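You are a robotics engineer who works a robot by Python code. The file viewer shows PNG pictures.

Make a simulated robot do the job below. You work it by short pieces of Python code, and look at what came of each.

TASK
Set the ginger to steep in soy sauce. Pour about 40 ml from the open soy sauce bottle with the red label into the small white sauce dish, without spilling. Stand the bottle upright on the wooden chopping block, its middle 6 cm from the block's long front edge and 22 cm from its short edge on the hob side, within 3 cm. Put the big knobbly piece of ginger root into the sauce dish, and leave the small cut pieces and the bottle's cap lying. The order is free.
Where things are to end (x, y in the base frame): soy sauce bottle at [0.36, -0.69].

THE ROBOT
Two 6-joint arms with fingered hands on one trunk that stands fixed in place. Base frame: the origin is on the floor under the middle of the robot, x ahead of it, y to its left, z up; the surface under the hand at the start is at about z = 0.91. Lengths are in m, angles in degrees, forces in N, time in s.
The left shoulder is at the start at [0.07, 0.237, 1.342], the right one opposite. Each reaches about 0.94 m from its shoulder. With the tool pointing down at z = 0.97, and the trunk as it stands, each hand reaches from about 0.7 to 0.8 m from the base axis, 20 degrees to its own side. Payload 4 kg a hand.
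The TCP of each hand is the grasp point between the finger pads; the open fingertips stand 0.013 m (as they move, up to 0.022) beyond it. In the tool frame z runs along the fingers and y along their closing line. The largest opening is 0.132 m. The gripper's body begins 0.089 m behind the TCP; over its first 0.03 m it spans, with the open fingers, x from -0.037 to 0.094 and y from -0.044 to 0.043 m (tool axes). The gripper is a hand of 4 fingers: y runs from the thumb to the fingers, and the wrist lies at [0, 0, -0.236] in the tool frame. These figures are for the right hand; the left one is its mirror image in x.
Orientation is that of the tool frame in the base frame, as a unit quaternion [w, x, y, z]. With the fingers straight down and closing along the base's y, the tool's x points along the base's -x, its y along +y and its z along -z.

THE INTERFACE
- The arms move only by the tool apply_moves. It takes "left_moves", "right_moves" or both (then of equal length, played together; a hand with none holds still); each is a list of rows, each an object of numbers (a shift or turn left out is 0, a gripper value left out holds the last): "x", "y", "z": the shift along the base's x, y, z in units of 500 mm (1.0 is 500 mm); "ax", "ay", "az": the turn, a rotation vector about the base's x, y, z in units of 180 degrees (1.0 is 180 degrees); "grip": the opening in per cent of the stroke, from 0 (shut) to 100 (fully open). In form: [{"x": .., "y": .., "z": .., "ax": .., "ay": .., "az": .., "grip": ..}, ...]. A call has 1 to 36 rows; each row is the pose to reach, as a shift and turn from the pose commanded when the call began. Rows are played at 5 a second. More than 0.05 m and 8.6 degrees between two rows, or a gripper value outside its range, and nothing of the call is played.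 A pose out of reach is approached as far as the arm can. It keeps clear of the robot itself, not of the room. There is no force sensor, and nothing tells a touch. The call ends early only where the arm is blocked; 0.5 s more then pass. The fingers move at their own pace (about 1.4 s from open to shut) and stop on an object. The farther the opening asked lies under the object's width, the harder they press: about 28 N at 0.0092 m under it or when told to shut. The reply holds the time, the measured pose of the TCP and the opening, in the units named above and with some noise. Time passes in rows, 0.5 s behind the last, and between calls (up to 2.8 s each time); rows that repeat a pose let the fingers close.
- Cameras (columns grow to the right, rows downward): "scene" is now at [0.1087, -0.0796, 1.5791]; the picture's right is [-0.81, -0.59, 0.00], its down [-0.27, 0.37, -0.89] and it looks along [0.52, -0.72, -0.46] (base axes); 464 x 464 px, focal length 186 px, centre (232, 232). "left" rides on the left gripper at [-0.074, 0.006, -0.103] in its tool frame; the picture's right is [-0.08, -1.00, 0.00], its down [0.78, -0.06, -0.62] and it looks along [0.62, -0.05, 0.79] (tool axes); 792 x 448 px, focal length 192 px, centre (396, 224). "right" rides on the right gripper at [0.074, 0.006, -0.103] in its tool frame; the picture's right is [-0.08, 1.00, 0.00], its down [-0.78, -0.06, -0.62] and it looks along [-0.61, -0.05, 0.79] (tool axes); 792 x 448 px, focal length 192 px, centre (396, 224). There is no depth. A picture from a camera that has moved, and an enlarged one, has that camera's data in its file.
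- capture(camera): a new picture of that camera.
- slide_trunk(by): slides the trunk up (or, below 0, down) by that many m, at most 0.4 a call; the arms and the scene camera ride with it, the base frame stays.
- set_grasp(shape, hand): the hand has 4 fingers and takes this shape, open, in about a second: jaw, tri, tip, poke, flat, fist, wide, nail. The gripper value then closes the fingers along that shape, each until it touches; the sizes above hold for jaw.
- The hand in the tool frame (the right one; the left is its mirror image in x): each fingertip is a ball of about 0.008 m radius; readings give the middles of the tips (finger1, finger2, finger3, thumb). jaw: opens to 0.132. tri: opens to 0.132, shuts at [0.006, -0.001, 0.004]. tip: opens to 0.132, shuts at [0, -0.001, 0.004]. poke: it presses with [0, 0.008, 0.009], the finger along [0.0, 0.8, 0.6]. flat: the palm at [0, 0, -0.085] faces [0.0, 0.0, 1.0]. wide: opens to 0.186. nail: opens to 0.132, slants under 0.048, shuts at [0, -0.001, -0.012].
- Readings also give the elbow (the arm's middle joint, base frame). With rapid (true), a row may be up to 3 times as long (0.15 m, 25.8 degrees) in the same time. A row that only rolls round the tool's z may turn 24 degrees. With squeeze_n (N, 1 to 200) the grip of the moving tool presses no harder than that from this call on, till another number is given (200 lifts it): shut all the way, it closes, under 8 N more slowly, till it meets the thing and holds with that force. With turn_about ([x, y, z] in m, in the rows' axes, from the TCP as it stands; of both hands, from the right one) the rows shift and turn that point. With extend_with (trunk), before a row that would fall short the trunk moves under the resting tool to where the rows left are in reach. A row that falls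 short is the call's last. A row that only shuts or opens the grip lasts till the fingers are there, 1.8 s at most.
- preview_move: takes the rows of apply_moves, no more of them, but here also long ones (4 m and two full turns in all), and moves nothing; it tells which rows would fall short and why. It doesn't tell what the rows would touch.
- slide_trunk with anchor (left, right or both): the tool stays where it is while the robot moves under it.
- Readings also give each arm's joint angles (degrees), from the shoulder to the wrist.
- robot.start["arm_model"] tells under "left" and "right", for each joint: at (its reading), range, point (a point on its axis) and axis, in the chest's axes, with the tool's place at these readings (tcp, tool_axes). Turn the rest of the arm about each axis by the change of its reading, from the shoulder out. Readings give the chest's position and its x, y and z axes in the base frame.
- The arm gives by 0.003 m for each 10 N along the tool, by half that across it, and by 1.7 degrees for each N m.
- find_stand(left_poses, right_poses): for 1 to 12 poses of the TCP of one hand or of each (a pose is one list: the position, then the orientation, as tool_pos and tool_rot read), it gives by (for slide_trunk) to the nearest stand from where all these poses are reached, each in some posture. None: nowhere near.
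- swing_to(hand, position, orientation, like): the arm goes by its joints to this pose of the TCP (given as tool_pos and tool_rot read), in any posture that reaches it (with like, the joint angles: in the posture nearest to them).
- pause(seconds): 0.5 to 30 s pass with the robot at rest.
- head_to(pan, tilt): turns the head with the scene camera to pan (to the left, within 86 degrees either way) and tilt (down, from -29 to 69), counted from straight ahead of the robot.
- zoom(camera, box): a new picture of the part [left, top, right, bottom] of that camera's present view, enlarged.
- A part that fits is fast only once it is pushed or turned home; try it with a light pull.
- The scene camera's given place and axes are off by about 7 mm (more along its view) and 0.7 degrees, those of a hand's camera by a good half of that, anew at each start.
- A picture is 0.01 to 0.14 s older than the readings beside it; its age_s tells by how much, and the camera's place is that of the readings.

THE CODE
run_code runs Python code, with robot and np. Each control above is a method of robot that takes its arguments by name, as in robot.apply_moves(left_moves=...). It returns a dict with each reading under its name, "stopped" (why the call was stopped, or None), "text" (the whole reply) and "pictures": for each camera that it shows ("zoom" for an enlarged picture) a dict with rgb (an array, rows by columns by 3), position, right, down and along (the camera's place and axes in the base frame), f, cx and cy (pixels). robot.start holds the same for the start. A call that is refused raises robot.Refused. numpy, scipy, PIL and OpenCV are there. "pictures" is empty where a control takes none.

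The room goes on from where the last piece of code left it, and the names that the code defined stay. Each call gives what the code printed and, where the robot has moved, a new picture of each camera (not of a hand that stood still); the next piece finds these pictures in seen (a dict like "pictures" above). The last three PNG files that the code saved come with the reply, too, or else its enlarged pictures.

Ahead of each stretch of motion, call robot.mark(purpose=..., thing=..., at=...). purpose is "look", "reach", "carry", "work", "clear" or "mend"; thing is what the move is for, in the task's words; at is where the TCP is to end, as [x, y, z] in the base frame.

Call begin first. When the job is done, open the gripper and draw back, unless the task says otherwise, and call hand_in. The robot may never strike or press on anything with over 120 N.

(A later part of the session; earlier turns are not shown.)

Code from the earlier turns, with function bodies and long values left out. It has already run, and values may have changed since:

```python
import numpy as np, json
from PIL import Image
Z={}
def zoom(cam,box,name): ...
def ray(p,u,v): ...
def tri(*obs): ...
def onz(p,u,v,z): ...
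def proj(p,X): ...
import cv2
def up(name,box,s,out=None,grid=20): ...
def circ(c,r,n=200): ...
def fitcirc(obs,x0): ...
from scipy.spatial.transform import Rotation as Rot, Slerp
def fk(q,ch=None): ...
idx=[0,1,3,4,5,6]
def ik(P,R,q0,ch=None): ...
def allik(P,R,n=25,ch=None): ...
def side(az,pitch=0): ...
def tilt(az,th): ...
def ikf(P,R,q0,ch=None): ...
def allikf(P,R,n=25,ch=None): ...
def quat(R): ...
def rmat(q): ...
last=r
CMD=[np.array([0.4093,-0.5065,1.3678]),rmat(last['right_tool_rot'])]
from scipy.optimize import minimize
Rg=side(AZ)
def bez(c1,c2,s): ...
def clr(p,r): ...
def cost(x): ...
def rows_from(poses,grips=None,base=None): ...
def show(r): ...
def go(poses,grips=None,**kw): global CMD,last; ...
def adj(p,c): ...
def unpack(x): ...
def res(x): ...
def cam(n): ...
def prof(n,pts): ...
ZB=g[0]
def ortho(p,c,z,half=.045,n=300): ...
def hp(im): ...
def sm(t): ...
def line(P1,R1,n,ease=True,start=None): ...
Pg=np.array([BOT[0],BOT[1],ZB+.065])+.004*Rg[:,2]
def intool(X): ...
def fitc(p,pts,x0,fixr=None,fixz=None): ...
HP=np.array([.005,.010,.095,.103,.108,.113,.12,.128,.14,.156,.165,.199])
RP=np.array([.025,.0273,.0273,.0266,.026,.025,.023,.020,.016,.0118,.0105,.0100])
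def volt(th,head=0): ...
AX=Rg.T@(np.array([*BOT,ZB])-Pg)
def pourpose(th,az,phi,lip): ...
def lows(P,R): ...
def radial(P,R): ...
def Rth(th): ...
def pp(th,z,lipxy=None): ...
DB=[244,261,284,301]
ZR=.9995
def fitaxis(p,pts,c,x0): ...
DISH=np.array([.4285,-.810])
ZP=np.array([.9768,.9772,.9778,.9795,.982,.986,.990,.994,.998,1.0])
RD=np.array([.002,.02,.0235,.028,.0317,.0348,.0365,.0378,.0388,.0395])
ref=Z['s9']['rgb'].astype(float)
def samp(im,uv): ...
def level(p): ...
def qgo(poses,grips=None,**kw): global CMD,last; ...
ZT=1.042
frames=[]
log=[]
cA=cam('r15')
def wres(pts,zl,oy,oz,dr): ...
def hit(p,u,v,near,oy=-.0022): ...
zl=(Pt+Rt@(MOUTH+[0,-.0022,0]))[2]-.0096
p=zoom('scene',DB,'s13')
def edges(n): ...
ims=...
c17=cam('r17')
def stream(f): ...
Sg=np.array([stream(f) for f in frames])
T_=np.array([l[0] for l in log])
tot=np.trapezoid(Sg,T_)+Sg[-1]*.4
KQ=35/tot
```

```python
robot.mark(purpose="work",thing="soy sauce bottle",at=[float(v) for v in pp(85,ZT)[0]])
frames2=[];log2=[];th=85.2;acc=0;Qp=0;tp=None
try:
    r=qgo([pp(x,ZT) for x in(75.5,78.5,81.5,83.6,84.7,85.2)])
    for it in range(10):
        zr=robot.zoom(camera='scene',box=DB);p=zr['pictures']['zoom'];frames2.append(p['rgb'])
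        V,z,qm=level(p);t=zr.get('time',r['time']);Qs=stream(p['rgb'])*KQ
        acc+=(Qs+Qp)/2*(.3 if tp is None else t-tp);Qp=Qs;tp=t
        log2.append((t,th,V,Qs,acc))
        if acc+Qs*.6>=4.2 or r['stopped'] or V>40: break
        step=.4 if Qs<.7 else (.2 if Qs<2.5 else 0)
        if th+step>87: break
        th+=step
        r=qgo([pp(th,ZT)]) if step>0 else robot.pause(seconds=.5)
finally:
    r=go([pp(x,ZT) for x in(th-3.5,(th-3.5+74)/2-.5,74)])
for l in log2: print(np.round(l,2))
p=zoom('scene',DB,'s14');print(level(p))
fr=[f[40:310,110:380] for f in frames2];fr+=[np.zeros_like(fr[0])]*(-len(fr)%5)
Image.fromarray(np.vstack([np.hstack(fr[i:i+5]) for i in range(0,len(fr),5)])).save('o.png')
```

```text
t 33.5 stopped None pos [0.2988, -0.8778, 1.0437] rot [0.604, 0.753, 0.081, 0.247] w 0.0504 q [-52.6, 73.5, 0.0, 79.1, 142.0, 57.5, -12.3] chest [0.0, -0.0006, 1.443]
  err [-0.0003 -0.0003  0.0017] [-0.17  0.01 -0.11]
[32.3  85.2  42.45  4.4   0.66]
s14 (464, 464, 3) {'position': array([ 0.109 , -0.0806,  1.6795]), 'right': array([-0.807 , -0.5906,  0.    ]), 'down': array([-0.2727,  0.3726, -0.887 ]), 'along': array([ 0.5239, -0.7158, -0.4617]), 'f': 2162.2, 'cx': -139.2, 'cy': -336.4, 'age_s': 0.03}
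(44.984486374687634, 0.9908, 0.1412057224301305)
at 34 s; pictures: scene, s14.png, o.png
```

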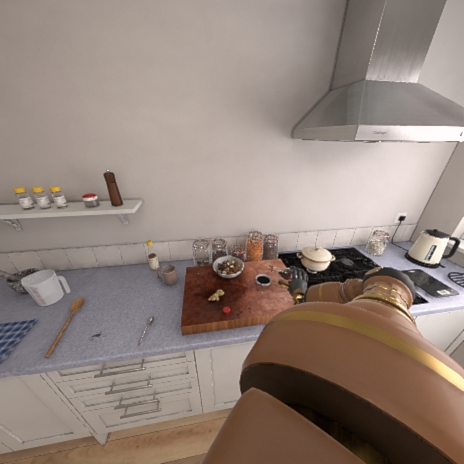

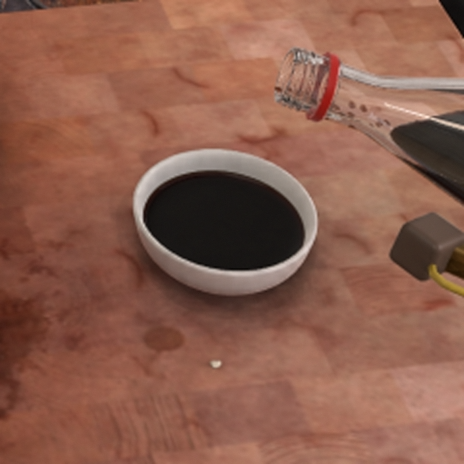

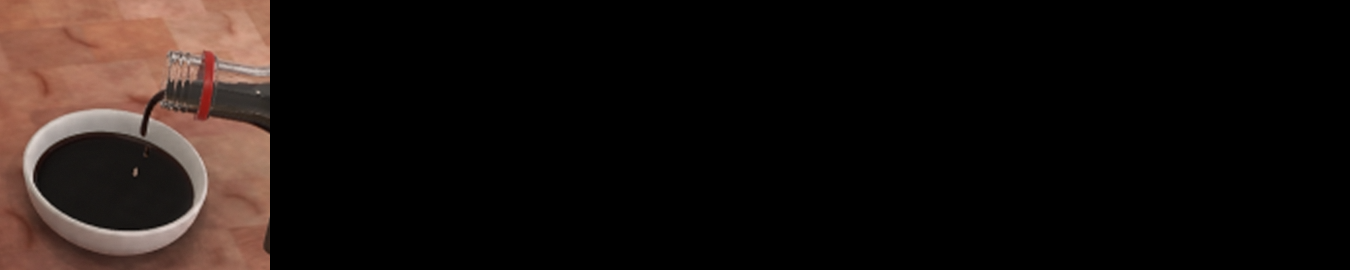

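```python
p=zoom('scene',DB,'s15');print(level(p))
zoom('right',[300,0,480,230],'r20')
for n in('r15','r19','r20'):
    im=edges(n);near=[];far=[]
    for v in(260,300,340,380):
        gr=np.gradient(cv2.GaussianBlur(im,(0,0),.7)[v]);pk=[i for i in range(310,470) if gr[i]>15 and gr[i]==gr[i-3:i+4].max()]
        near.append(hit(cA,pk[0]+.5,v+.5,True)[0]);far.append(hit(cA,pk[1]+.5,v+.5,False)[0])
    print(n,np.round(near,4),np.round(far,4),volt(74,np.nanmean(near)-zl),volt(74,np.nanmean(far)-zl))
```

```text
s15 (464, 464, 3) {'position': array([ 0.109 , -0.0806,  1.6795]), 'right': array([-0.807 , -0.5906,  0.    ]), 'down': array([-0.2727,  0.3726, -0.887 ]), 'along': array([ 0.5239, -0.7158, -0.4617]), 'f': 2162.2, 'cx': -139.2, 'cy': -336.4, 'age_s': 0.033}
(44.984486374687634, 0.9908, 0.13636038597939998)
r20 (448, 792, 3) {'position': array([ 0.3136, -0.7588,  1.0832]), 'right': array([-0.241 , -0.2865,  0.9273]), 'down': array([-0.9581,  0.2227, -0.1802]), 'along': array([-0.1548, -0.9319, -0.3281]), 'f': 373.9, 'cx': 407.7, 'cy': 436.3, 'age_s': 0.015}
r15 [1.0561 1.0563 1.0564 1.0563] [1.0559 1.0561 1.0558 1.0545] 228.82690965645497 224.9687522745533
r19 [1.0496 1.0498 1.0499 1.0494] [1.0498 1.0499 1.0496 1.0485] 190.5002876690943 189.15918201473949
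r20 [1.0491 1.0495 1.0492 1.049 ] [1.0493 1.0493 1.0489 1.0481] 187.56375739162712 185.57575216730143
at 34 s; pictures: s15.png, r20.png
```

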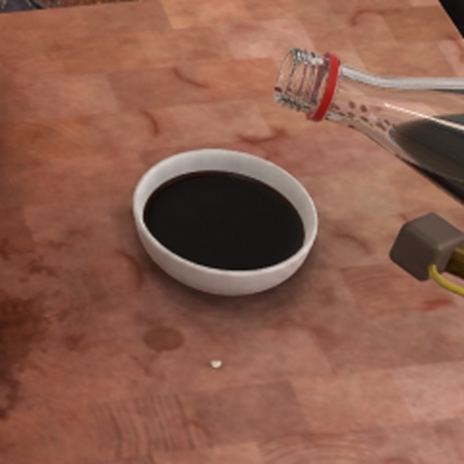

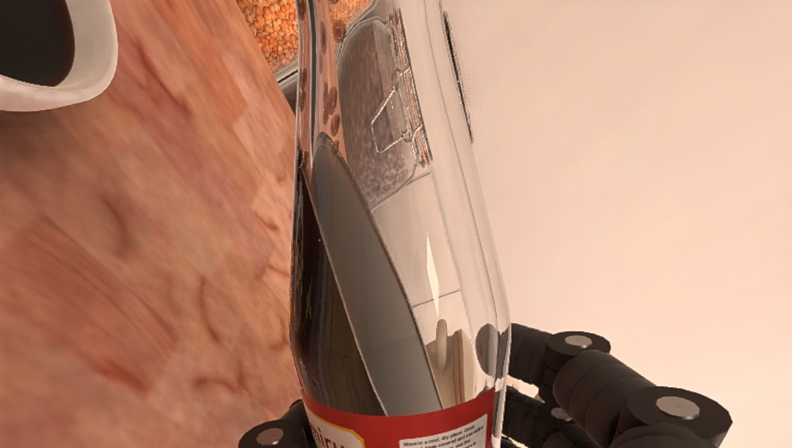

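```python
AX2=AX+[0,-.0015,-.001]
Pd=np.r_[np.array([.36,-.689])-(Rg@AX2)[:2],Pg[2]-.0007];print(Pd)
P0=CMD[0].copy();n=22;ps=[]
for i in range(1,n+1):
    th_=74*(1-sm(min(1,i/15)));h=sm(np.clip((i-4)/15,0,1))
    P=P0+(Pd-P0)*h
    P[2]=P0[2]+(1.06-P0[2])*sm(min(1,i/8))-(1.06-Pd[2])*sm(np.clip((i-13)/9,0,1))
    ps.append((P,Rth(th_)))
print([np.round(lows(*p),3).tolist() for p in ps]);print([radial(*p)[0][[0,1,4]].tolist() for p in ps[::2]])
pv=robot.preview_move(right_moves=rows_from(ps));print(pv['text'])
if pv['text'].startswith('every'):
    robot.mark(purpose="carry",thing="soy sauce bottle",at=[float(v) for v in Pd])
    r=go(ps)
    zoom('right',[325,135,465,315],'r21')
    zoom('scene',[235,255,295,315],'s16')
```

```text
[ 0.3616 -0.694   1.0327]
[[0.011, 0.027], [0.014, 0.027], [0.018, 0.026], [0.023, 0.025], [0.03, 0.024], [0.036, 0.023], [0.043, 0.022], [0.049, 0.021], [0.053, 0.02], [0.051, 0.021], [0.049, 0.022], [0.047, 0.023], [0.044, 0.025], [0.041, 0.025], [0.038, 0.023], [0.035, 0.02], [0.03, 0.015], [0.026, 0.011], [0.021, 0.006], [0.018, 0.003], [0.015, 0.0], [0.014, -0.001]]
[[-53.0, 74.0, 142.0], [-56.0, 76.0, 142.0], [-60.0, 79.0, 142.0], [-62.0, 80.0, 141.0], [-58.0, 76.0, 138.0], [-54.0, 71.0, 133.0], [-49.0, 66.0, 130.0], [-45.0, 60.0, 126.0], [-41.0, 54.0, 123.0], [-39.0, 51.0, 120.0], [-38.0, 49.0, 119.0]]
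every row is in reach
right fingertips at the last pose, as now bent (base frame): [[0.338, -0.717, 1.057], [0.338, -0.717, 1.034], [0.338, -0.717, 1.011], [0.392, -0.677, 1.034]]
t 38.8 stopped None pos [0.3615, -0.6929, 1.0344] rot [0.328, 0.626, -0.327, 0.628] w 0.0503 q [-37.7, 49.1, 0.0, 97.0, 118.7, 66.5, 36.5] chest [-0.0003, -0.001, 1.4423]
  err [-0.0001  0.0011  0.0017] [-0.15 -0.11 -0.16]
r21 (448, 792, 3) {'position': array([ 0.2977, -0.6126,  1.1081]), 'right': array([-0.8181, -0.5695, -0.0791]), 'down': array([-0.2994,  0.5395, -0.7869]), 'along': array([ 0.4908, -0.6202, -0.612 ]), 'f': 477.7, 'cx': 398.5, 'cy': 221.5, 'age_s': 0.026}
s16 (464, 464, 3) {'position': array([ 0.1088, -0.0801,  1.6796]), 'right': array([-0.807 , -0.5906,  0.0001]), 'down': array([-0.2725,  0.3723, -0.8872]), 'along': array([ 0.5239, -0.716 , -0.4614]), 'f': 1441.5, 'cx': -23.2, 'cy': -177.9, 'age_s': 0.044}
at 39 s; pictures: scene, right, r21.png, s16.png
```

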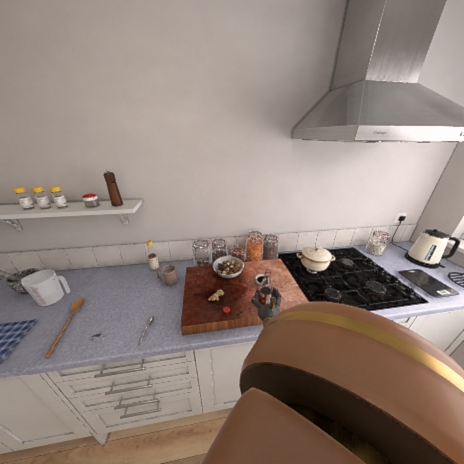

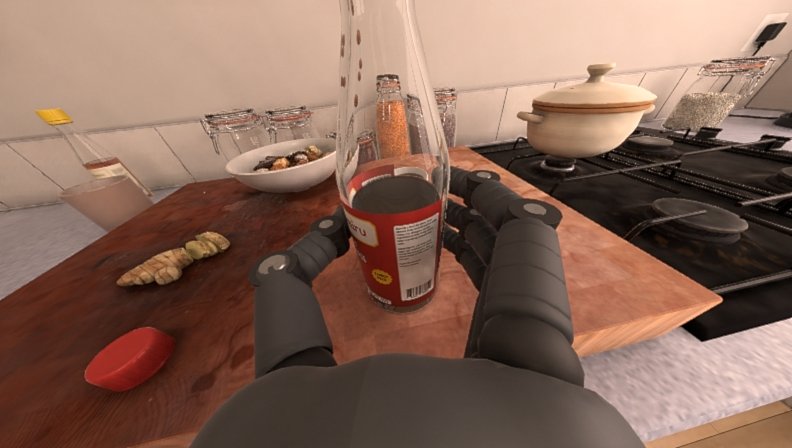

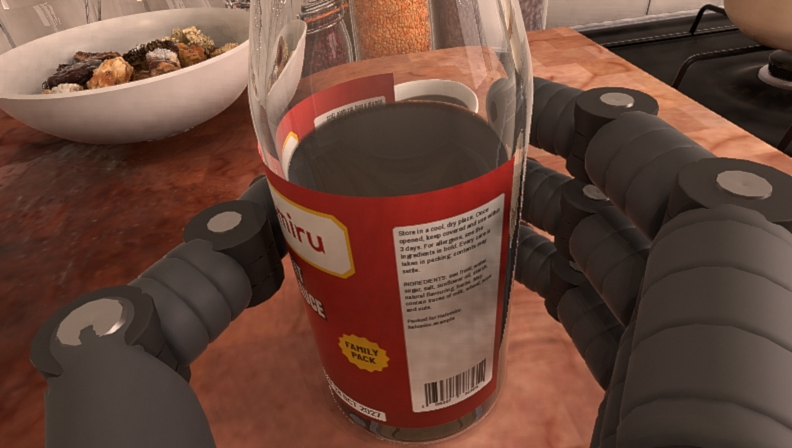

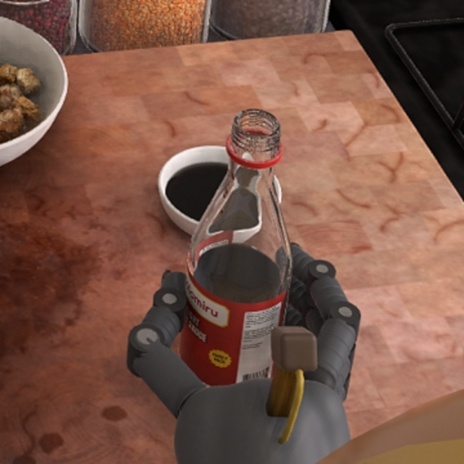

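```python
Pt=np.array(last['right_tool_pos']);Rt=rmat(last['right_tool_rot'])
def hit2(p,u,v,c):
    o,d=ray(p,u,v);ts=np.linspace(.04,.25,4201);Xw=o+ts[:,None]*d
    ins=np.nonzero(np.linalg.norm(Xw[:,:2]-c,axis=1)<np.interp(Xw[:,2]-ZB,HP,RP))[0];return Xw[ins[-1],2]
b2=(Pt+Rt@AX2)[:2];print(b2)
h1=np.mean([hit2(cam('r11'),u,v,np.array([.3410,-.7277])) for u,v in[(400,44),(330,61),(480,52)]]);h2=np.mean([hit2(cam('r21'),u,v,b2) for u,v in[(420,101),(340,116),(480,121)]])
print(h1,h2,(h1-h2)*np.pi*.027**2*1e6)
zoom('right',[110,220,240,295],'r22')
zoom('scene',[200,280,232,312],'s17')
im,_,_,_=ortho(cam('r6'),[.575,-.575],.979,half=.06,n=600);im=im.copy()
for i in range(0,600,50):
    cv2.line(im,(i,0),(i,599),(0,160,0),1);cv2.line(im,(0,i),(599,i),(0,160,0),1)
    cv2.putText(im,'%.3f'%(.515+i*.0002),(i+2,12),0,.35,(255,255,255));cv2.putText(im,'%.3f'%(-.515-i*.0002),(2,i-2),0,.35,(255,255,255))
Image.fromarray(im).save('o.png')
```

```text
[ 0.36   -0.6881]
1.0699460025314647 1.054339292006979 35.74281687808112
r22 (448, 792, 3) {'position': array([ 0.2977, -0.6126,  1.1081]), 'right': array([-0.8181, -0.5695, -0.0791]), 'down': array([-0.2994,  0.5395, -0.7869]), 'along': array([ 0.4908, -0.6202, -0.612 ]), 'f': 1146.5, 'cx': 1716.1, 'cy': 23.9, 'age_s': 0.026}
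s17 (464, 464, 3) {'position': array([ 0.1088, -0.0801,  1.6796]), 'right': array([-0.807 , -0.5906,  0.0001]), 'down': array([-0.2725,  0.3723, -0.8872]), 'along': array([ 0.5239, -0.716 , -0.4614]), 'f': 2702.8, 'cx': 464.0, 'cy': -696.0, 'age_s': 0.044}
at 39 s; pictures: r22.png, s17.png, o.png
```

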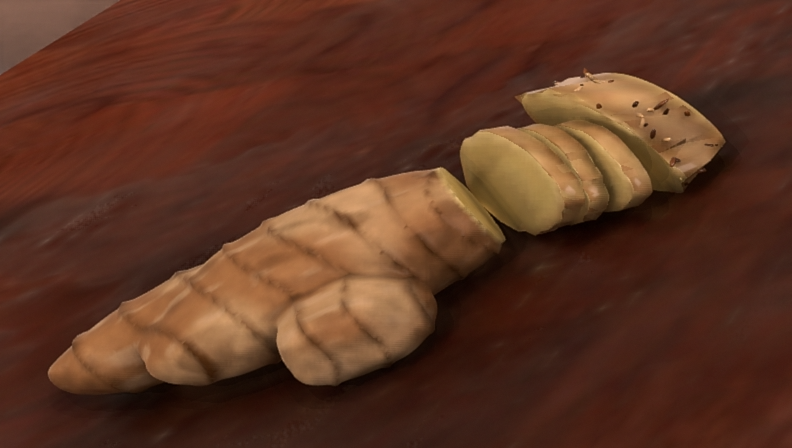

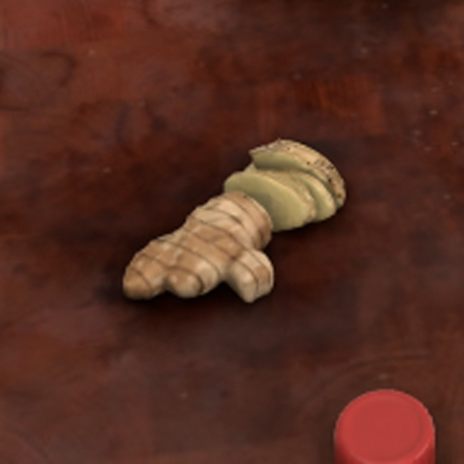

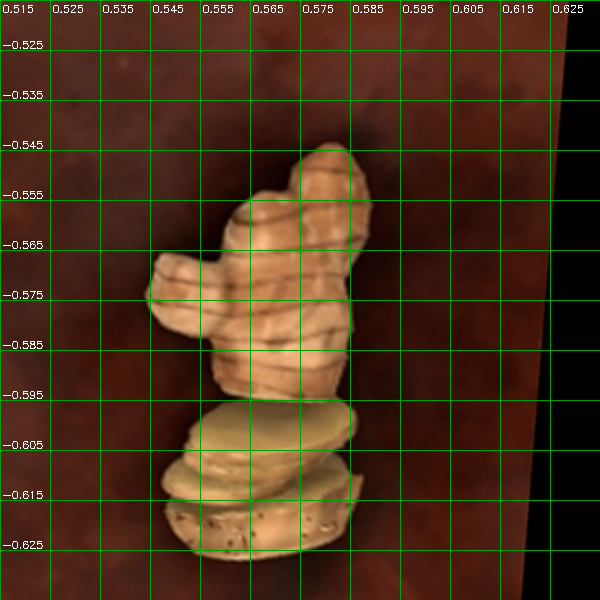

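```python
print('knob',tri((cam('r22'),300,352),(cam('s17'),249,290),(cam('r6'),403,287)))
print('tip',tri((cam('r22'),49,375),(cam('s17'),123,286),(cam('r6'),481,360)))
for u,v in[(230,243),(310,198),(375,178),(440,168)]: print([onz(cam('r22'),u,v,z).round(4)[:2].tolist() for z in(.982,.986,.990)])
print('bowl',fitc(cam('r21'),[(0,82),(50,40),(130,15),(200,8),(250,25),(60,95),(150,80),(220,55)],[.62,-.78,1.03,.08],fixz=1.03))
def down(faz,lean=0,laz=70):
    a=np.radians(faz);y=np.array([np.cos(a),np.sin(a),0]);z=np.array([0,0,-1.]);R=np.stack([np.cross(y,z),y,z],1)
    b=np.radians(laz);return Rot.from_rotvec(np.radians(lean)*np.array([-np.sin(b),np.cos(b),0])).as_matrix()@R
for faz in(161,-19):
    for lean in(0,15,30):
        print('ginger',faz,lean,[q.round(0).tolist() for q in allik(np.array([.5725,-.565,.983]),down(faz,lean,71),16)])
for faz in(161,200,240,-60,-19):
    for lean in(15,):
        print('dish',faz,lean,[q.round(0).tolist() for q in allik(np.array([*DISH,.995]),down(faz,lean,71),16)])
```

```text
knob (array([ 0.5464, -0.5701,  0.9801]), [0.0013, 0.0026, 0.0034])
tip (array([ 0.5818, -0.5442,  0.9794]), [0.0003, 0.0005, 0.0005])
[[0.59, -0.5677], [0.5809, -0.5691], [0.5718, -0.5704]]
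[[0.5924, -0.5783], [0.5833, -0.5794], [0.5741, -0.5804]]
[[0.5883, -0.5864], [0.5793, -0.5872], [0.5702, -0.588]]
[[0.5803, -0.594], [0.5715, -0.5945], [0.5628, -0.5951]]
bowl (array([ 0.6092, -0.76  ,  1.0354,  0.076 ]), np.float64(0.005705539372420881))
ginger 161 0 [[32.0, 36.0, 0.0, 59.0, -150.0, 96.0, 2.0]]
ginger 161 15 []
ginger 161 30 []
ginger -19 0 [[32.0, 36.0, 0.0, 59.0, 30.0, -96.0, 1.0]]
ginger -19 15 [[32.0, 30.0, 0.0, 62.0, 10.0, -99.0, 3.0]]
ginger -19 30 [[33.0, 23.0, 0.0, 61.0, -11.0, -99.0, 4.0]]
dish 161 15 [[27.0, 55.0, 0.0, 43.0, -148.0, 81.0, -16.0], [27.0, 55.0, 0.0, 43.0, 32.0, -81.0, 164.0]]
dish 200 15 [[27.0, 55.0, 0.0, 43.0, -148.0, 81.0, -55.0], [27.0, 55.0, 0.0, 43.0, 32.0, -81.0, 125.0]]
dish 240 15 [[27.0, 55.0, 0.0, 43.0, -148.0, 81.0, -95.0], [27.0, 55.0, 0.0, 43.0, 32.0, -81.0, 85.0]]
dish -60 15 [[27.0, 55.0, 0.0, 43.0, -148.0, 81.0, -155.0], [27.0, 55.0, 0.0, 43.0, 32.0, -81.0, 25.0]]
dish -19 15 [[27.0, 55.0, 0.0, 43.0, -148.0, 81.0, 164.0], [27.0, 55.0, 0.0, 43.0, 32.0, -81.0, -16.0]]
at 39 s; pictures: none, as the robot has not moved
```

```python
G=np.array([.5725,-.565,.9785]);RG=down(-19,12,71)
PG=G-.0045*RG[:,2];PGpre=PG-.075*RG[:,2]
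qn=np.array(last['right_joint angles'])
Pback=Pd-.075*Rg[:,2]+[0,0,.012]
qa=ik(Pback,Rg,qn)[0];qb=ik(PGpre,RG,[32,30,0,70,10,-99,3])[0];print(qa,qb)
B2=np.array([.36,-.689])
def capclr(X): 
    X=np.atleast_2d(X);rb=np.interp(X[:,2]-ZB,[0,.105,.16,.2],[.03,.03,.015,.017])
    return np.hypot(np.maximum(np.linalg.norm(X[:,:2]-B2,axis=1)-rb,0),np.maximum(X[:,2]-1.168,0))
HPTS=np.array([[x,y,z] for x in(-.032,.032) for y in(-.07,.07) for z in(.013,-.03,-.06)]+[[.096,y,-.11] for y in(-.01,.025)]+[[x,y,-.12] for x in(-.04,.04) for y in(-.044,.044)])
def clr2(q):
    p,r,pts=fk(q);H=p+HPTS@r.T
    arm=np.r_[np.linspace(pts[3],pts[5],6),np.linspace(pts[5],p-.12*r[:,2],3)]
    return min(capclr(H).min(),capclr(arm).min()-.05),H[:,2].min()
def bz(a,c1,c2,b,s):
    s=np.asarray(s)[:,None];return (1-s)**3*a+3*(1-s)**2*s*c1+3*(1-s)*s**2*c2+s**3*b
def cost2(x):
    c1=np.zeros(7);c2=np.zeros(7);c1[idx]=x[:6];c2[idx]=x[6:]
    Q=bz(qa,c1,c2,qb,np.linspace(0,1,15));F=[fk(q)[:2] for q in Q];c=0
    for i in range(14):
        c+=(np.linalg.norm(F[i+1][0]-F[i][0])/.04)**2+(Rot.from_matrix(F[i+1][1]@F[i][1].T).magnitude()/.15)**2*.6+(np.abs(Q[i+1]-Q[i])**2).sum()/30**2
        if i>0:
            a,b=clr2(Q[i]);c+=(max(0,min(.075,.045+.008*i)-a)/.004)**2+(max(0,min(1.035,1.012+.005*i)-b)/.004)**2
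            c+=(max(0,-60-Q[i][0])/2)**2+(max(0,Q[i][1]-75)/2)**2+(max(0,Q[i][3]-130)/2)**2+(max(0,-Q[i][1]+15)/2)**2
    return c
x0=np.r_[(qa+(qb-qa)/3)[idx],(qa+2*(qb-qa)/3)[idx]]
s=minimize(cost2,x0,method='BFGS',options=dict(maxiter=60,eps=1e-3))
d1=np.zeros(7);d2=np.zeros(7);d1[idx]=s.x[:6];d2[idx]=s.x[6:];print(s.fun)
Q=bz(qa,d1,d2,qb,np.linspace(0,1,28));prev=None
for q in Q:
    p,r,pts=fk(q)
    if prev is not None: print(q.round(0),p.round(3),r[:,2].round(2),round(np.linalg.norm(p-prev[0]),3),round(np.degrees(Rot.from_matrix(r@prev[1].T).magnitude()),1),np.round(clr2(q),3))
    prev=(p,r)
ps=[tuple(CMD)]+line(Pback,Rg,4,ease=False)+[fk(q)[:2] for q in Q[1:]]
print(robot.preview_move(right_moves=rows_from(ps))['text'])
```

```text
[-46.231   46.1285   0.     108.6162 115.561   73.7796  33.5773] [  34.5997   31.9644    0.       70.7173   14.6553 -109.1517    4.4238]
48.26963290528872
[-44.  49.   0. 109. 111.  62.  37.] [ 0.387 -0.6    1.056] [ 0.76 -0.65 -0.01] 0.077 14.7 [0.    1.015]
[-41.  51.   0. 109. 108.  50.  40.] [ 0.441 -0.564  1.066] [ 0.88 -0.47 -0.02] 0.065 12.9 [0.052 1.025]
[-38.  53.   0. 108. 104.  39.  43.] [ 0.481 -0.53   1.072] [ 0.96 -0.29 -0.05] 0.053 11.3 [0.09  1.034]
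[-35.  55.   0. 107. 102.  28.  46.] [ 0.512 -0.501  1.075] [ 0.99 -0.13 -0.1 ] 0.042 9.9 [0.122 1.038]
[-31.  56.   0. 106.  99.  18.  47.] [ 0.534 -0.479  1.076] [ 0.99  0.01 -0.15] 0.032 8.7 [0.136 1.039]
[-28.  58.   0. 105.  97.   9.  49.] [ 0.551 -0.465  1.075] [ 0.97  0.12 -0.22] 0.022 7.6 [0.135 1.039]
[-24.  59.   0. 103.  95.  -0.  50.] [ 0.564 -0.457  1.074] [ 0.94  0.19 -0.29] 0.015 6.8 [0.121 1.039]
[-20.  59.   0. 101.  93.  -9.  50.] [ 0.575 -0.456  1.073] [ 0.9   0.25 -0.36] 0.011 6.1 [0.107 1.037]
[-16.  60.   0.  99.  92. -17.  51.] [ 0.583 -0.46   1.073] [ 0.86  0.28 -0.43] 0.009 5.5 [0.096 1.036]
[-13.  60.   0.  97.  90. -24.  50.] [ 0.59  -0.468  1.073] [ 0.82  0.3  -0.49] 0.01 5.0 [0.089 1.035]
[ -9.  60.   0.  95.  88. -32.  50.] [ 0.596 -0.477  1.075] [ 0.78  0.31 -0.55] 0.012 4.5 [0.082 1.037]
[ -5.  59.   0.  92.  87. -39.  49.] [ 0.6   -0.489  1.077] [ 0.74  0.31 -0.6 ] 0.012 4.2 [0.077 1.039]
[ -1.  59.   0.  90.  85. -45.  48.] [ 0.604 -0.5    1.08 ] [ 0.7   0.31 -0.65] 0.012 3.9 [0.076 1.041]
[  3.  58.   0.  87.  83. -51.  46.] [ 0.606 -0.511  1.083] [ 0.66  0.3  -0.69] 0.012 3.7 [0.078 1.044]
[  7.  57.   0.  85.  81. -57.  44.] [ 0.608 -0.521  1.086] [ 0.62  0.3  -0.73] 0.01 3.6 [0.081 1.047]
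[ 10.  56.   0.  82.  79. -63.  42.] [ 0.609 -0.529  1.087] [ 0.58  0.29 -0.76] 0.009 3.6 [0.086 1.049]
[ 14.  55.   0.  80.  76. -68.  40.] [ 0.61  -0.536  1.088] [ 0.54  0.28 -0.8 ] 0.007 3.7 [0.088 1.05 ]
[ 17.  53.   0.  78.  73. -73.  37.] [ 0.61  -0.541  1.087] [ 0.49  0.27 -0.83] 0.005 3.9 [0.09 1.05]
[ 20.  51.   0.  76.  69. -78.  34.] [ 0.609 -0.545  1.084] [ 0.44  0.26 -0.86] 0.004 4.2 [0.094 1.049]
[ 23.  50.   0.  74.  65. -82.  31.] [ 0.608 -0.547  1.081] [ 0.39  0.24 -0.89] 0.004 4.5 [0.099 1.046]
[ 25.  47.   0.  73.  60. -86.  28.] [ 0.607 -0.547  1.076] [ 0.34  0.21 -0.92] 0.005 5.0 [0.106 1.044]
[ 28.  45.   0.  72.  54. -90.  24.] [ 0.604 -0.548  1.071] [ 0.28  0.18 -0.94] 0.006 5.4 [0.115 1.041]
[ 30.  43.   0.  71.  48. -94.  21.] [ 0.601 -0.547  1.066] [ 0.22  0.13 -0.97] 0.006 6.0 [0.125 1.038]
[ 32.  40.   0.  70.  41. -98.  17.] [ 0.597 -0.547  1.06 ] [ 0.15  0.07 -0.99] 0.006 6.5 [0.135 1.037]
[  33.   38.    0.   70.   33. -102.   13.] [ 0.592 -0.547  1.057] [ 0.08 -0.   -1.  ] 0.006 7.0 [0.148 1.038]
[  34.   35.    0.   70.   24. -106.    9.] [ 0.586 -0.548  1.055] [ 0.01 -0.09 -1.  ] 0.007 7.5 [0.163 1.036]
[  35.   32.    0.   71.   15. -109.    4.] [ 0.578 -0.549  1.056] [-0.07 -0.2  -0.98] 0.008 8.0 [0.162 1.037]
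every row is in reach
right fingertips at the last pose, as now bent (base frame): [[0.616, -0.54, 1.048], [0.609, -0.561, 1.052], [0.602, -0.583, 1.057], [0.546, -0.539, 1.055]]
at 39 s; pictures: scene
```

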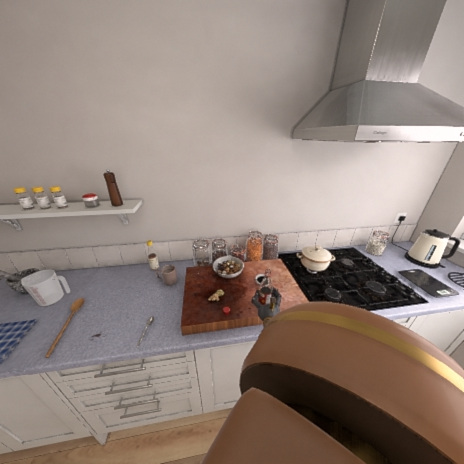

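```python
Pback=Pd-.095*Rg[:,2]+[0,0,.015]
qa=ik(Pback,Rg,qn)[0];print(qa,clr2(qa))
SS=np.linspace(0,1,25)
def cost2(x):
    c1=np.zeros(7);c2=np.zeros(7);c1[idx]=x[:6];c2[idx]=x[6:]
    Q=bz(qa,c1,c2,qb,SS);F=[fk(q)[:2] for q in Q];c=0
    for i in range(24):
        c+=1.7*((np.linalg.norm(F[i+1][0]-F[i][0])/.03)**2+(Rot.from_matrix(F[i+1][1]@F[i][1].T).magnitude()/.15)**2*.6+(np.abs(Q[i+1]-Q[i])**2).sum()/30**2)
        if i>0:
            a,b=clr2(Q[i]);c+=(max(0,.052-a)/.003)**2+(max(0,min(1.03,1.014+.003*i)-b)/.004)**2
            c+=(max(0,-60-Q[i][0])/2)**2+(max(0,Q[i][1]-72)/2)**2+(max(0,Q[i][3]-130)/2)**2+(max(0,-Q[i][1]+15)/2)**2
    return c
x0=np.r_[(qa+(qb-qa)/3)[idx],(qa+2*(qb-qa)/3)[idx]]
s=minimize(cost2,x0,method='BFGS',options=dict(maxiter=45,eps=1e-3))
d1=np.zeros(7);d2=np.zeros(7);d1[idx]=s.x[:6];d2[idx]=s.x[6:];print(s.fun)
sd=np.linspace(0,1,200);Qd=bz(qa,d1,d2,qb,sd);F=[fk(q)[:2] for q in Qd]
print('min clr',min(clr2(q)[0] for q in Qd),min(clr2(q)[1] for q in Qd))
L=np.r_[0,np.cumsum([max(np.linalg.norm(F[i+1][0]-F[i][0])/.03,np.degrees(Rot.from_matrix(F[i+1][1]@F[i][1].T).magnitude())/7.2,np.abs(Qd[i+1]-Qd[i]).max()/9) for i in range(199)])];print(L[-1])
N=int(np.ceil(L[-1]));Q=bz(qa,d1,d2,qb,np.interp(np.linspace(0,L[-1],N+1),L,sd));prev=None
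for q in Q:
    p,r,pts=fk(q)
    if prev is not None: print(q.round(0),p.round(3),r[:,2].round(2),round(np.linalg.norm(p-prev[0]),3),round(np.degrees(Rot.from_matrix(r@prev[1].T).magnitude()),1),np.round(clr2(q),3))
    prev=(p,r)
ps=[tuple(CMD)]+[(Pd+(Pback-Pd)*t,Rg) for t in(.15,.42,.72,1)]+[fk(q)[:2] for q in Q[1:]];print(len(ps))
print(robot.preview_move(right_moves=rows_from(ps[:36]))['text'])
```

```text
[-48.0371  44.4571   0.     111.2435 113.8227  74.9252  32.574 ] (np.float64(0.07305944763997915), np.float64(1.0077235194254661))
45.13596472149407
min clr 0.05269832826203869 1.0077235194254661
27.90905465781694
[-52.  48.   0. 114. 110.  77.  31.] [ 0.305 -0.605  1.074] [ 0.63 -0.77  0.07] 0.028 7.2 [0.075 1.022]
[-56.  52.   0. 116. 106.  78.  30.] [ 0.312 -0.589  1.095] [ 0.7  -0.71  0.11] 0.027 7.2 [0.068 1.036]
[-58.  55.   0. 118. 103.  77.  29.] [ 0.327 -0.571  1.109] [ 0.77 -0.62  0.13] 0.028 7.2 [0.06  1.045]
[-59.  58.   0. 118. 101.  74.  29.] [ 0.35  -0.553  1.115] [ 0.84 -0.52  0.13] 0.03 7.0 [0.053 1.05 ]
[-58.  61.   0. 118. 100.  69.  28.] [ 0.375 -0.537  1.115] [ 0.9  -0.43  0.1 ] 0.03 6.5 [0.057 1.051]
[-56.  63.   0. 117. 100.  64.  28.] [ 0.401 -0.523  1.111] [ 0.94 -0.34  0.07] 0.03 6.2 [0.072 1.051]
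[-53.  65.   0. 116. 100.  57.  28.] [ 0.429 -0.512  1.106] [ 0.97 -0.25  0.03] 0.03 6.0 [0.089 1.05 ]
[-50.  66.   0. 114. 100.  49.  28.] [ 0.457 -0.503  1.1  ] [ 0.99 -0.16 -0.02] 0.03 6.0 [0.099 1.044]
[-46.  67.   0. 112. 100.  40.  28.] [ 0.485 -0.497  1.095] [ 0.99 -0.08 -0.08] 0.029 6.0 [0.11  1.038]
[-41.  68.   0. 109. 101.  31.  29.] [ 0.51  -0.494  1.092] [ 0.99 -0.01 -0.14] 0.026 5.5 [0.117 1.033]
[-36.  68.   0. 107. 100.  22.  29.] [ 0.533 -0.493  1.09 ] [ 0.98  0.05 -0.2 ] 0.023 5.1 [0.12 1.03]
[-32.  68.   0. 104. 100.  13.  29.] [ 0.552 -0.494  1.09 ] [ 0.96  0.1  -0.26] 0.02 4.8 [0.107 1.03 ]
[-27.  68.   0. 102. 100.   4.  29.] [ 0.569 -0.497  1.091] [ 0.94  0.15 -0.32] 0.017 4.6 [0.09  1.031]
[-22.  67.   0.  99.  99.  -5.  28.] [ 0.583 -0.501  1.093] [ 0.91  0.19 -0.37] 0.014 4.5 [0.077 1.033]
[-17.  66.   0.  97.  97. -14.  28.] [ 0.594 -0.505  1.096] [ 0.87  0.22 -0.43] 0.012 4.5 [0.07  1.036]
[-12.  65.   0.  94.  95. -23.  28.] [ 0.602 -0.51   1.098] [ 0.84  0.25 -0.49] 0.01 4.6 [0.069 1.039]
[ -7.  63.   0.  91.  93. -32.  27.] [ 0.608 -0.516  1.099] [ 0.79  0.27 -0.55] 0.008 4.8 [0.069 1.041]
[ -2.  62.   0.  89.  89. -41.  26.] [ 0.611 -0.521  1.098] [ 0.74  0.29 -0.61] 0.006 5.0 [0.071 1.042]
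[  3.  60.   0.  86.  85. -50.  25.] [ 0.612 -0.527  1.096] [ 0.68  0.29 -0.67] 0.006 5.4 [0.076 1.042]
[  8.  57.   0.  83.  80. -59.  24.] [ 0.611 -0.532  1.092] [ 0.61  0.28 -0.74] 0.007 5.8 [0.083 1.04 ]
[ 13.  55.   0.  81.  74. -68.  22.] [ 0.609 -0.537  1.085] [ 0.53  0.26 -0.8 ] 0.009 6.5 [0.089 1.037]
[ 18.  51.   0.  78.  67. -76.  20.] [ 0.605 -0.542  1.077] [ 0.44  0.23 -0.87] 0.01 7.1 [0.095 1.034]
[ 22.  48.   0.  76.  59. -84.  17.] [ 0.601 -0.546  1.069] [ 0.35  0.18 -0.92] 0.01 7.2 [0.104 1.031]
[ 26.  45.   0.  75.  50. -91.  15.] [ 0.596 -0.548  1.062] [ 0.26  0.12 -0.96] 0.009 7.2 [0.117 1.03 ]
[ 29.  42.   0.  73.  42. -97.  12.] [ 0.591 -0.55   1.057] [ 0.17  0.04 -0.98] 0.007 7.1 [0.132 1.031]
[  31.   38.    0.   72.   33. -102.   10.] [ 0.587 -0.551  1.054] [ 0.08 -0.03 -1.  ] 0.005 6.9 [0.146 1.035]
[  33.   35.    0.   71.   24. -106.    7.] [ 0.582 -0.551  1.054] [ 0.   -0.11 -0.99] 0.005 6.7 [0.162 1.035]
[  35.   32.    0.   71.   15. -109.    4.] [ 0.578 -0.549  1.056] [-0.07 -0.2  -0.98] 0.005 6.5 [0.162 1.037]
33
every row is in reach
right fingertips at the last pose, as now bent (base frame): [[0.616, -0.54, 1.048], [0.609, -0.561, 1.052], [0.602, -0.583, 1.057], [0.546, -0.539, 1.055]]
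at 39 s; pictures: scene
```

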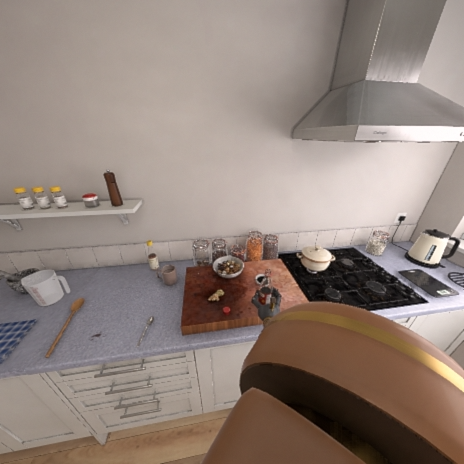

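```python
robot.mark(purpose="clear",thing="soy sauce bottle",at=[float(v) for v in Pback])
r=go(ps[:5],[76,80,80,80,80])
if not r['stopped']:
    robot.mark(purpose="reach",thing="ginger root",at=[float(v) for v in PG])
    p2=ps[5:];p2[-1]=(PGpre,RG)
    r=go(p2,[80]*len(p2))
    if not r['stopped'] and np.linalg.norm(np.array(r['right_tool_pos'])-PGpre)<.01:
        r=robot.set_grasp(shape='tip',hand='right');last=r;show(r);print(r['right_fingertips'])
```

```text
t 41.6 stopped None pos [0.3039, -0.6157, 1.0523] rot [0.328, 0.626, -0.328, 0.627] w 0.1052 q [-48.9, 45.3, 0.0, 111.8, 114.2, 76.0, 33.1] chest [-0.0003, -0.0009, 1.4422]
  err [-0.0032  0.0004  0.0046] [-0.04 -0.07 -0.27]
t 47.8 stopped None pos [0.5786, -0.5496, 1.0587] rot [0.063, 0.809, 0.578, -0.085] w 0.1053 q [34.6, 32.2, 0.0, 71.1, 14.7, -109.3, 4.3] chest [-0.0004, -0.0006, 1.4422]
  err [ 0.0007 -0.0002  0.0024] [-0.21 -0.15  0.11]
t 48.7 stopped None pos [0.5797, -0.5491, 1.0584] rot [0.063, 0.809, 0.578, -0.085] w 0.1314 q [34.7, 32.0, 0.0, 70.8, 14.6, -109.1, 4.3] chest [-0.0005, -0.0008, 1.4422]
  err [0.0018 0.0003 0.0021] [-0.21 -0.15  0.11]
[[0.0231, 0.1001, -0.0102], [-0.0002, 0.0741, 0.0064], [-0.0233, 0.1005, -0.0119], [-0.0003, -0.0746, 0.0036]]
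at 49 s; pictures: scene, right
```

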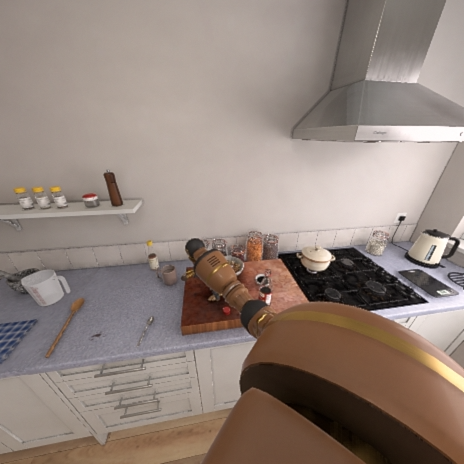

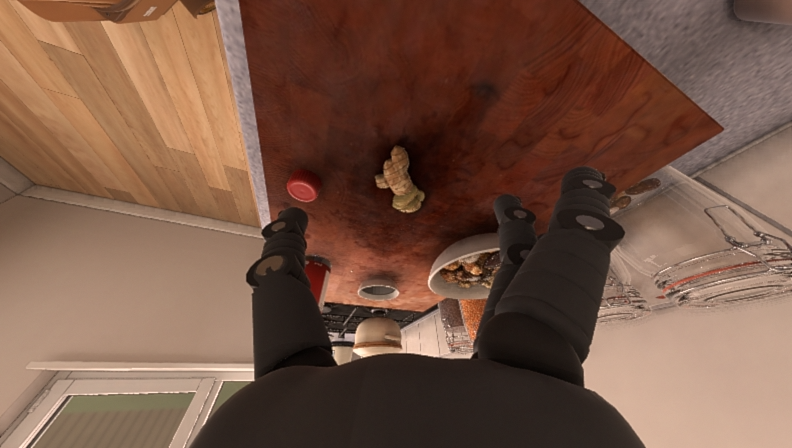

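```python
zoom('right',[350,130,450,225],'r23')
print('tip',tri((cam('r22'),49,375),(cam('r23'),384,76)))
im,_,_,_=ortho(cam('r23'),[.575,-.575],.979,half=.06,n=600);im=np.clip(im*1.5,0,255).astype(np.uint8)
def px(X): return (int((X[0]-.515)/.0002),int((-.515-X[1])/.0002))
for i in range(0,600,50):
    cv2.line(im,(i,0),(i,599),(0,120,0),1);cv2.line(im,(0,i),(599,i),(0,120,0),1)
    cv2.putText(im,'%.3f'%(.515+i*.0002),(i+2,12),0,.35,(255,255,255));cv2.putText(im,'%.3f'%(-.515-i*.0002),(2,i-2),0,.35,(255,255,255))
for s_ in(-.034,-.022,.022,.034): cv2.circle(im,px(G+s_*RG[:,1]),40,(0,255,255),1)
Image.fromarray(im).save('o.png')
```

```text
r23 (448, 792, 3) {'position': array([ 0.6149, -0.4612,  1.1434]), 'right': array([ 0.9187, -0.3944,  0.0203]), 'down': array([-0.2676, -0.5841,  0.7663]), 'along': array([-0.2904, -0.7094, -0.6421]), 'f': 905.2, 'cx': 377.1, 'cy': 443.3, 'age_s': 0.044}
tip (array([ 0.5837, -0.5427,  0.9776]), [0.0013, 0.0013])
at 49 s; pictures: r23.png, o.png
```

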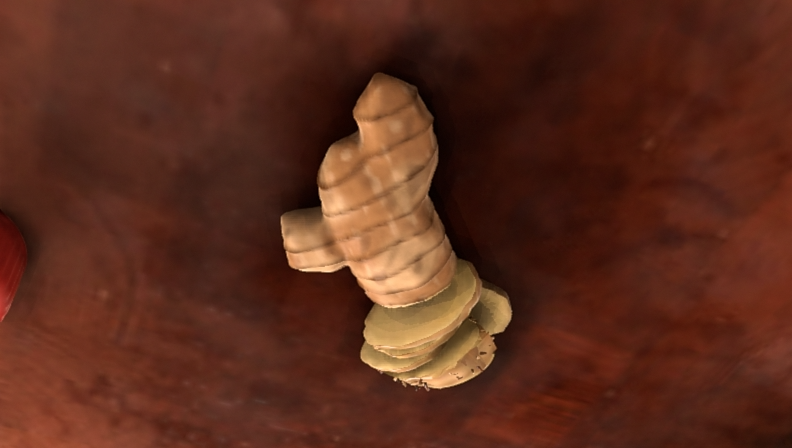

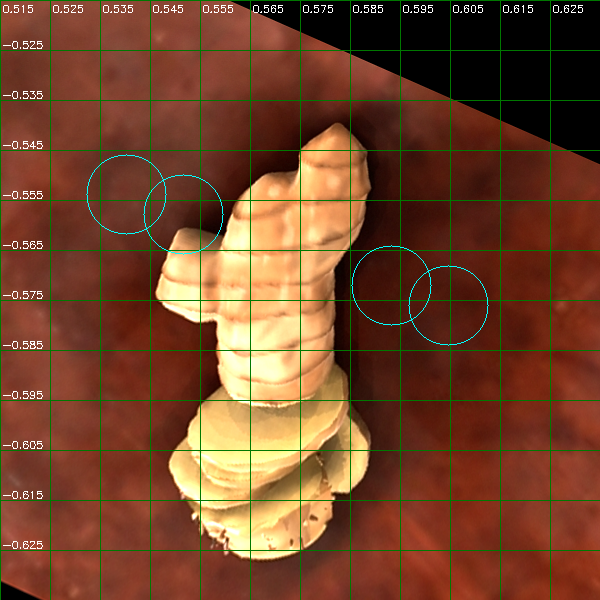

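```python
G=np.array([.5718,-.5628,.9778]);RG=down(-24,12,66);PG=G-.0045*RG[:,2]-[.0007,0,0]
robot.mark(purpose="reach",thing="ginger root",at=[float(v) for v in PG])
ps=line(PG,RG,7);ps+=[ps[-1],ps[-1]]
r=go(ps,[70,50,40,40,40,40,40,40,0],squeeze_n=10);print(r['right_fingertips'])
zoom('right',[330,160,470,280],'r24')
```

```text
t 51.1 stopped None pos [0.5711, -0.5615, 0.984] rot [0.058, 0.833, 0.543, -0.085] w 0.0308 q [32.3, 30.8, 0.0, 61.7, 14.0, -99.0, 8.0] chest [-0.0002, -0.0008, 1.4422]
  err [-0.0004  0.0004  0.0018] [ 0.07 -0.3   0.22]
[[0.023, 0.0923, -0.0044], [0.0008, 0.0096, 0.0011], [-0.0233, 0.0912, -0.0027], [0.0001, -0.0255, 0.0022]]
r24 (448, 792, 3) {'position': array([ 0.6149, -0.4777,  1.0697]), 'right': array([ 0.8818, -0.4712,  0.018 ]), 'down': array([-0.3159, -0.562 ,  0.7644]), 'along': array([-0.3501, -0.6798, -0.6445]), 'f': 716.6, 'cx': 381.1, 'cy': 238.9, 'age_s': 0.033}
at 51 s; pictures: scene, right, r24.png
```

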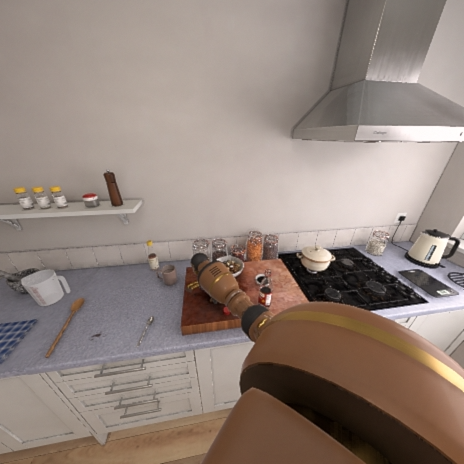

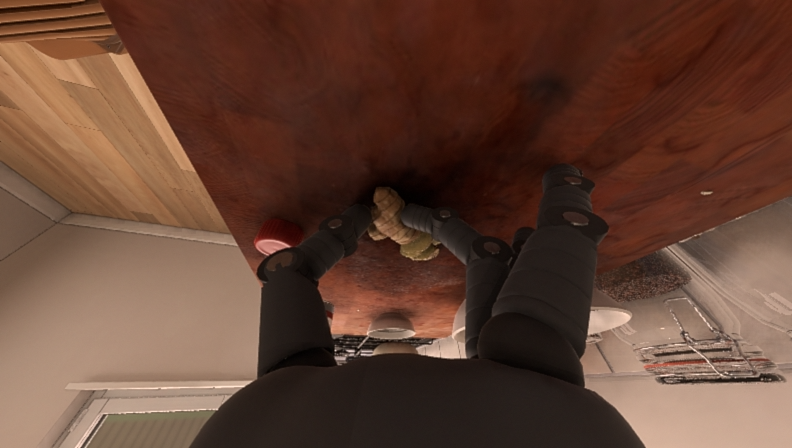

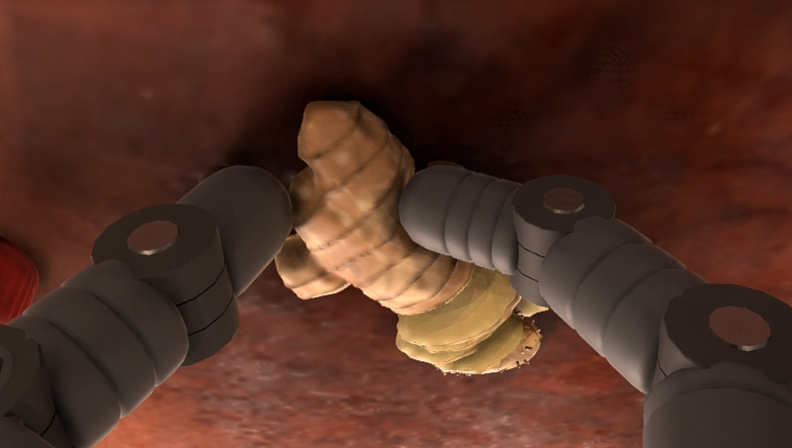

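```python
r=robot.capture(camera='right');print(r['text'])
zoom('right',[350,175,450,255],'r25')
zoom('scene',[195,275,245,325],'s18')
```

```text
taken
r25 (448, 792, 3) {'position': array([ 0.6149, -0.4777,  1.0697]), 'right': array([ 0.8818, -0.4712,  0.018 ]), 'down': array([-0.3159, -0.562 ,  0.7644]), 'along': array([-0.3501, -0.6798, -0.6445]), 'f': 1074.9, 'cx': 373.6, 'cy': 274.4, 'age_s': 0.033}
s18 (464, 464, 3) {'position': array([ 0.109 , -0.0799,  1.6796]), 'right': array([-0.807 , -0.5906,  0.0002]), 'down': array([-0.2726,  0.3722, -0.8872]), 'along': array([ 0.5239, -0.716 , -0.4613]), 'f': 1729.8, 'cx': 343.4, 'cy': -399.0, 'age_s': 0.018}
at 51 s; pictures: r25.png, s18.png
```

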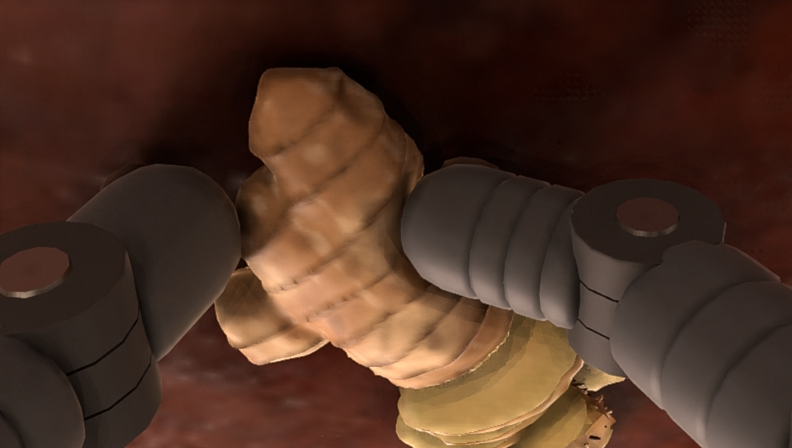

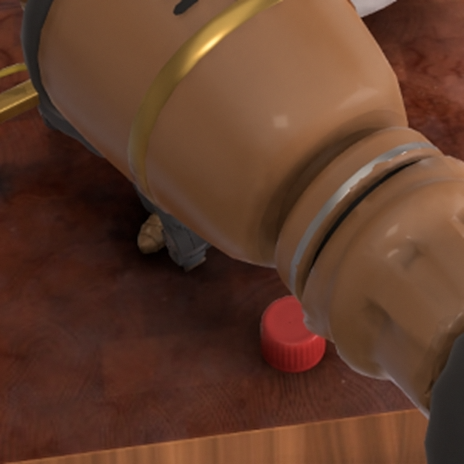

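```python
robot.mark(purpose="carry",thing="ginger root",at=[float(DISH[0]),float(DISH[1]),.993])
ps=[(PG+np.array([0,.004,.04])*t,RG) for t in(.08,.28,.6,.88,1)]
r=go(ps);print(r['right_fingertips'])
zoom('right',[330,160,470,280],'r26')
```

```text
t 52.6 stopped None pos [0.5708, -0.5571, 1.0234] rot [0.058, 0.833, 0.543, -0.085] w 0.0026 q [33.0, 32.1, 0.0, 67.1, 15.2, -104.9, 8.7] chest [-0.0004, -0.0006, 1.4422]
  err [-0.0007  0.0008  0.0012] [ 0.07 -0.3   0.22]
[[0.0229, 0.1025, -0.0116], [-0.0002, 0.0052, 0.0048], [-0.0224, 0.1022, -0.0127], [0.0001, -0.0143, 0.003]]
r26 (448, 792, 3) {'position': array([ 0.6144, -0.4733,  1.1098]), 'right': array([ 0.8811, -0.4726,  0.0182]), 'down': array([-0.3172, -0.5618,  0.764 ]), 'along': array([-0.3509, -0.6789, -0.6449]), 'f': 716.6, 'cx': 381.1, 'cy': 238.9, 'age_s': 0.025}
at 53 s; pictures: scene, right, r26.png
```

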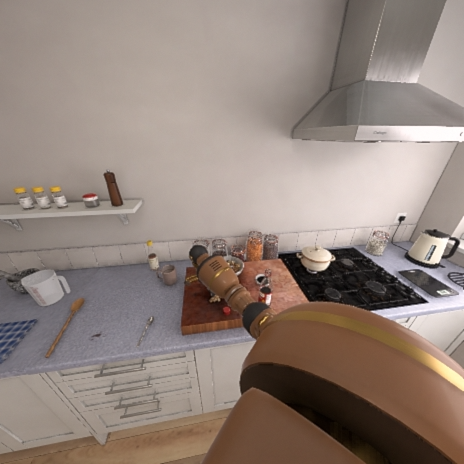

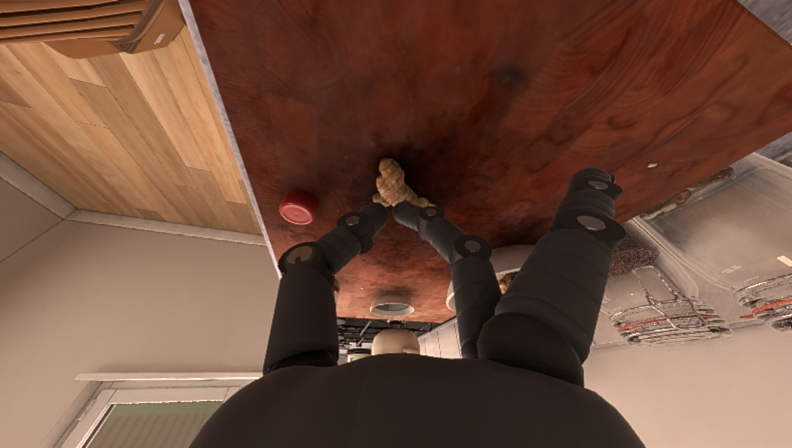

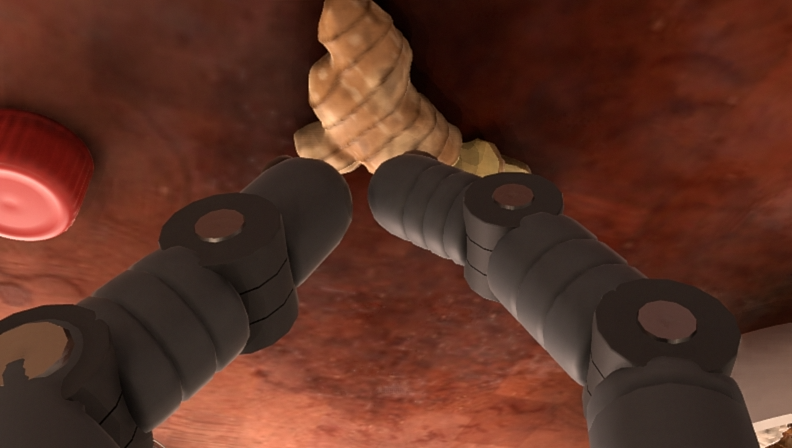

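```python
zoom('right',[350,140,450,220],'r27');Z['rfull3']=seen['right']
for a,b,c in(('r23','r24',[.60,-.555]),('r23','r26',[.545,-.555]),('r24','r27',[.595,-.545]),('r23','r24',[.55,-.535]),('r23','r22',[.60,-.56])):
    o=[]
    for z in np.arange(.960,.976,.001):
        A=ortho(cam(a),c,z,half=.012,n=120)[0];Bm=ortho(cam(b),c,z,half=.012,n=120)[0]
        o.append((float(np.corrcoef(hp(A).ravel(),hp(Bm).ravel())[0,1].round(2)),round(z,3)))
    print(a,b,max(o))
def gridim(n,z,c=(.575,-.57)):
    im=ortho(cam(n),c,z,half=.05,n=500)[0];im=np.clip(im*1.5,0,255).astype(np.uint8)
    for i in range(0,500,50):
        cv2.line(im,(i,0),(i,499),(0,120,0),1);cv2.line(im,(0,i),(499,i),(0,120,0),1)
        cv2.putText(im,'%.3f'%(c[0]-.05+i*.0002),(i+2,12),0,.35,(255,255,255));cv2.putText(im,'%.3f'%(c[1]+.05-i*.0002),(2,i-2),0,.35,(255,255,255))
    return im
Image.fromarray(np.hstack([gridim('r23',.977),gridim('r6',.977),gridim('r27',.977)])).save('o.png')
# height of the ginger's upper skin before it was touched
for c in([.571,-.566],[.571,-.575],[.570,-.585],[.58,-.555]):
    o=[]
    for z in np.arange(.976,.994,.0005):
        A=ortho(cam('r23'),c,z,half=.006,n=80)[0];Bm=ortho(cam('r22'),c,z,half=.006,n=80)[0]
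        o.append((float(np.corrcoef(hp(A).ravel(),hp(Bm).ravel())[0,1].round(2)),round(float(z),4)))
    print(c,max(o))
```

```text
r27 (448, 792, 3) {'position': array([ 0.6144, -0.4733,  1.1098]), 'right': array([ 0.8811, -0.4726,  0.0182]), 'down': array([-0.3172, -0.5618,  0.764 ]), 'along': array([-0.3509, -0.6789, -0.6449]), 'f': 1074.9, 'cx': 373.6, 'cy': 470.4, 'age_s': 0.025}
r23 r24 (0.76, np.float64(0.971))
r23 r26 (0.37, np.float64(0.974))
r24 r27 (-0.07, np.float64(0.976))
r23 r24 (0.47, np.float64(0.966))
r23 r22 (0.15, np.float64(0.965))
[0.571, -0.566] (0.25, 0.9805)
[0.571, -0.575] (0.63, 0.982)
[0.57, -0.585] (0.38, 0.984)
[0.58, -0.555] (0.25, 0.976)
at 53 s; pictures: r27.png, o.png
```

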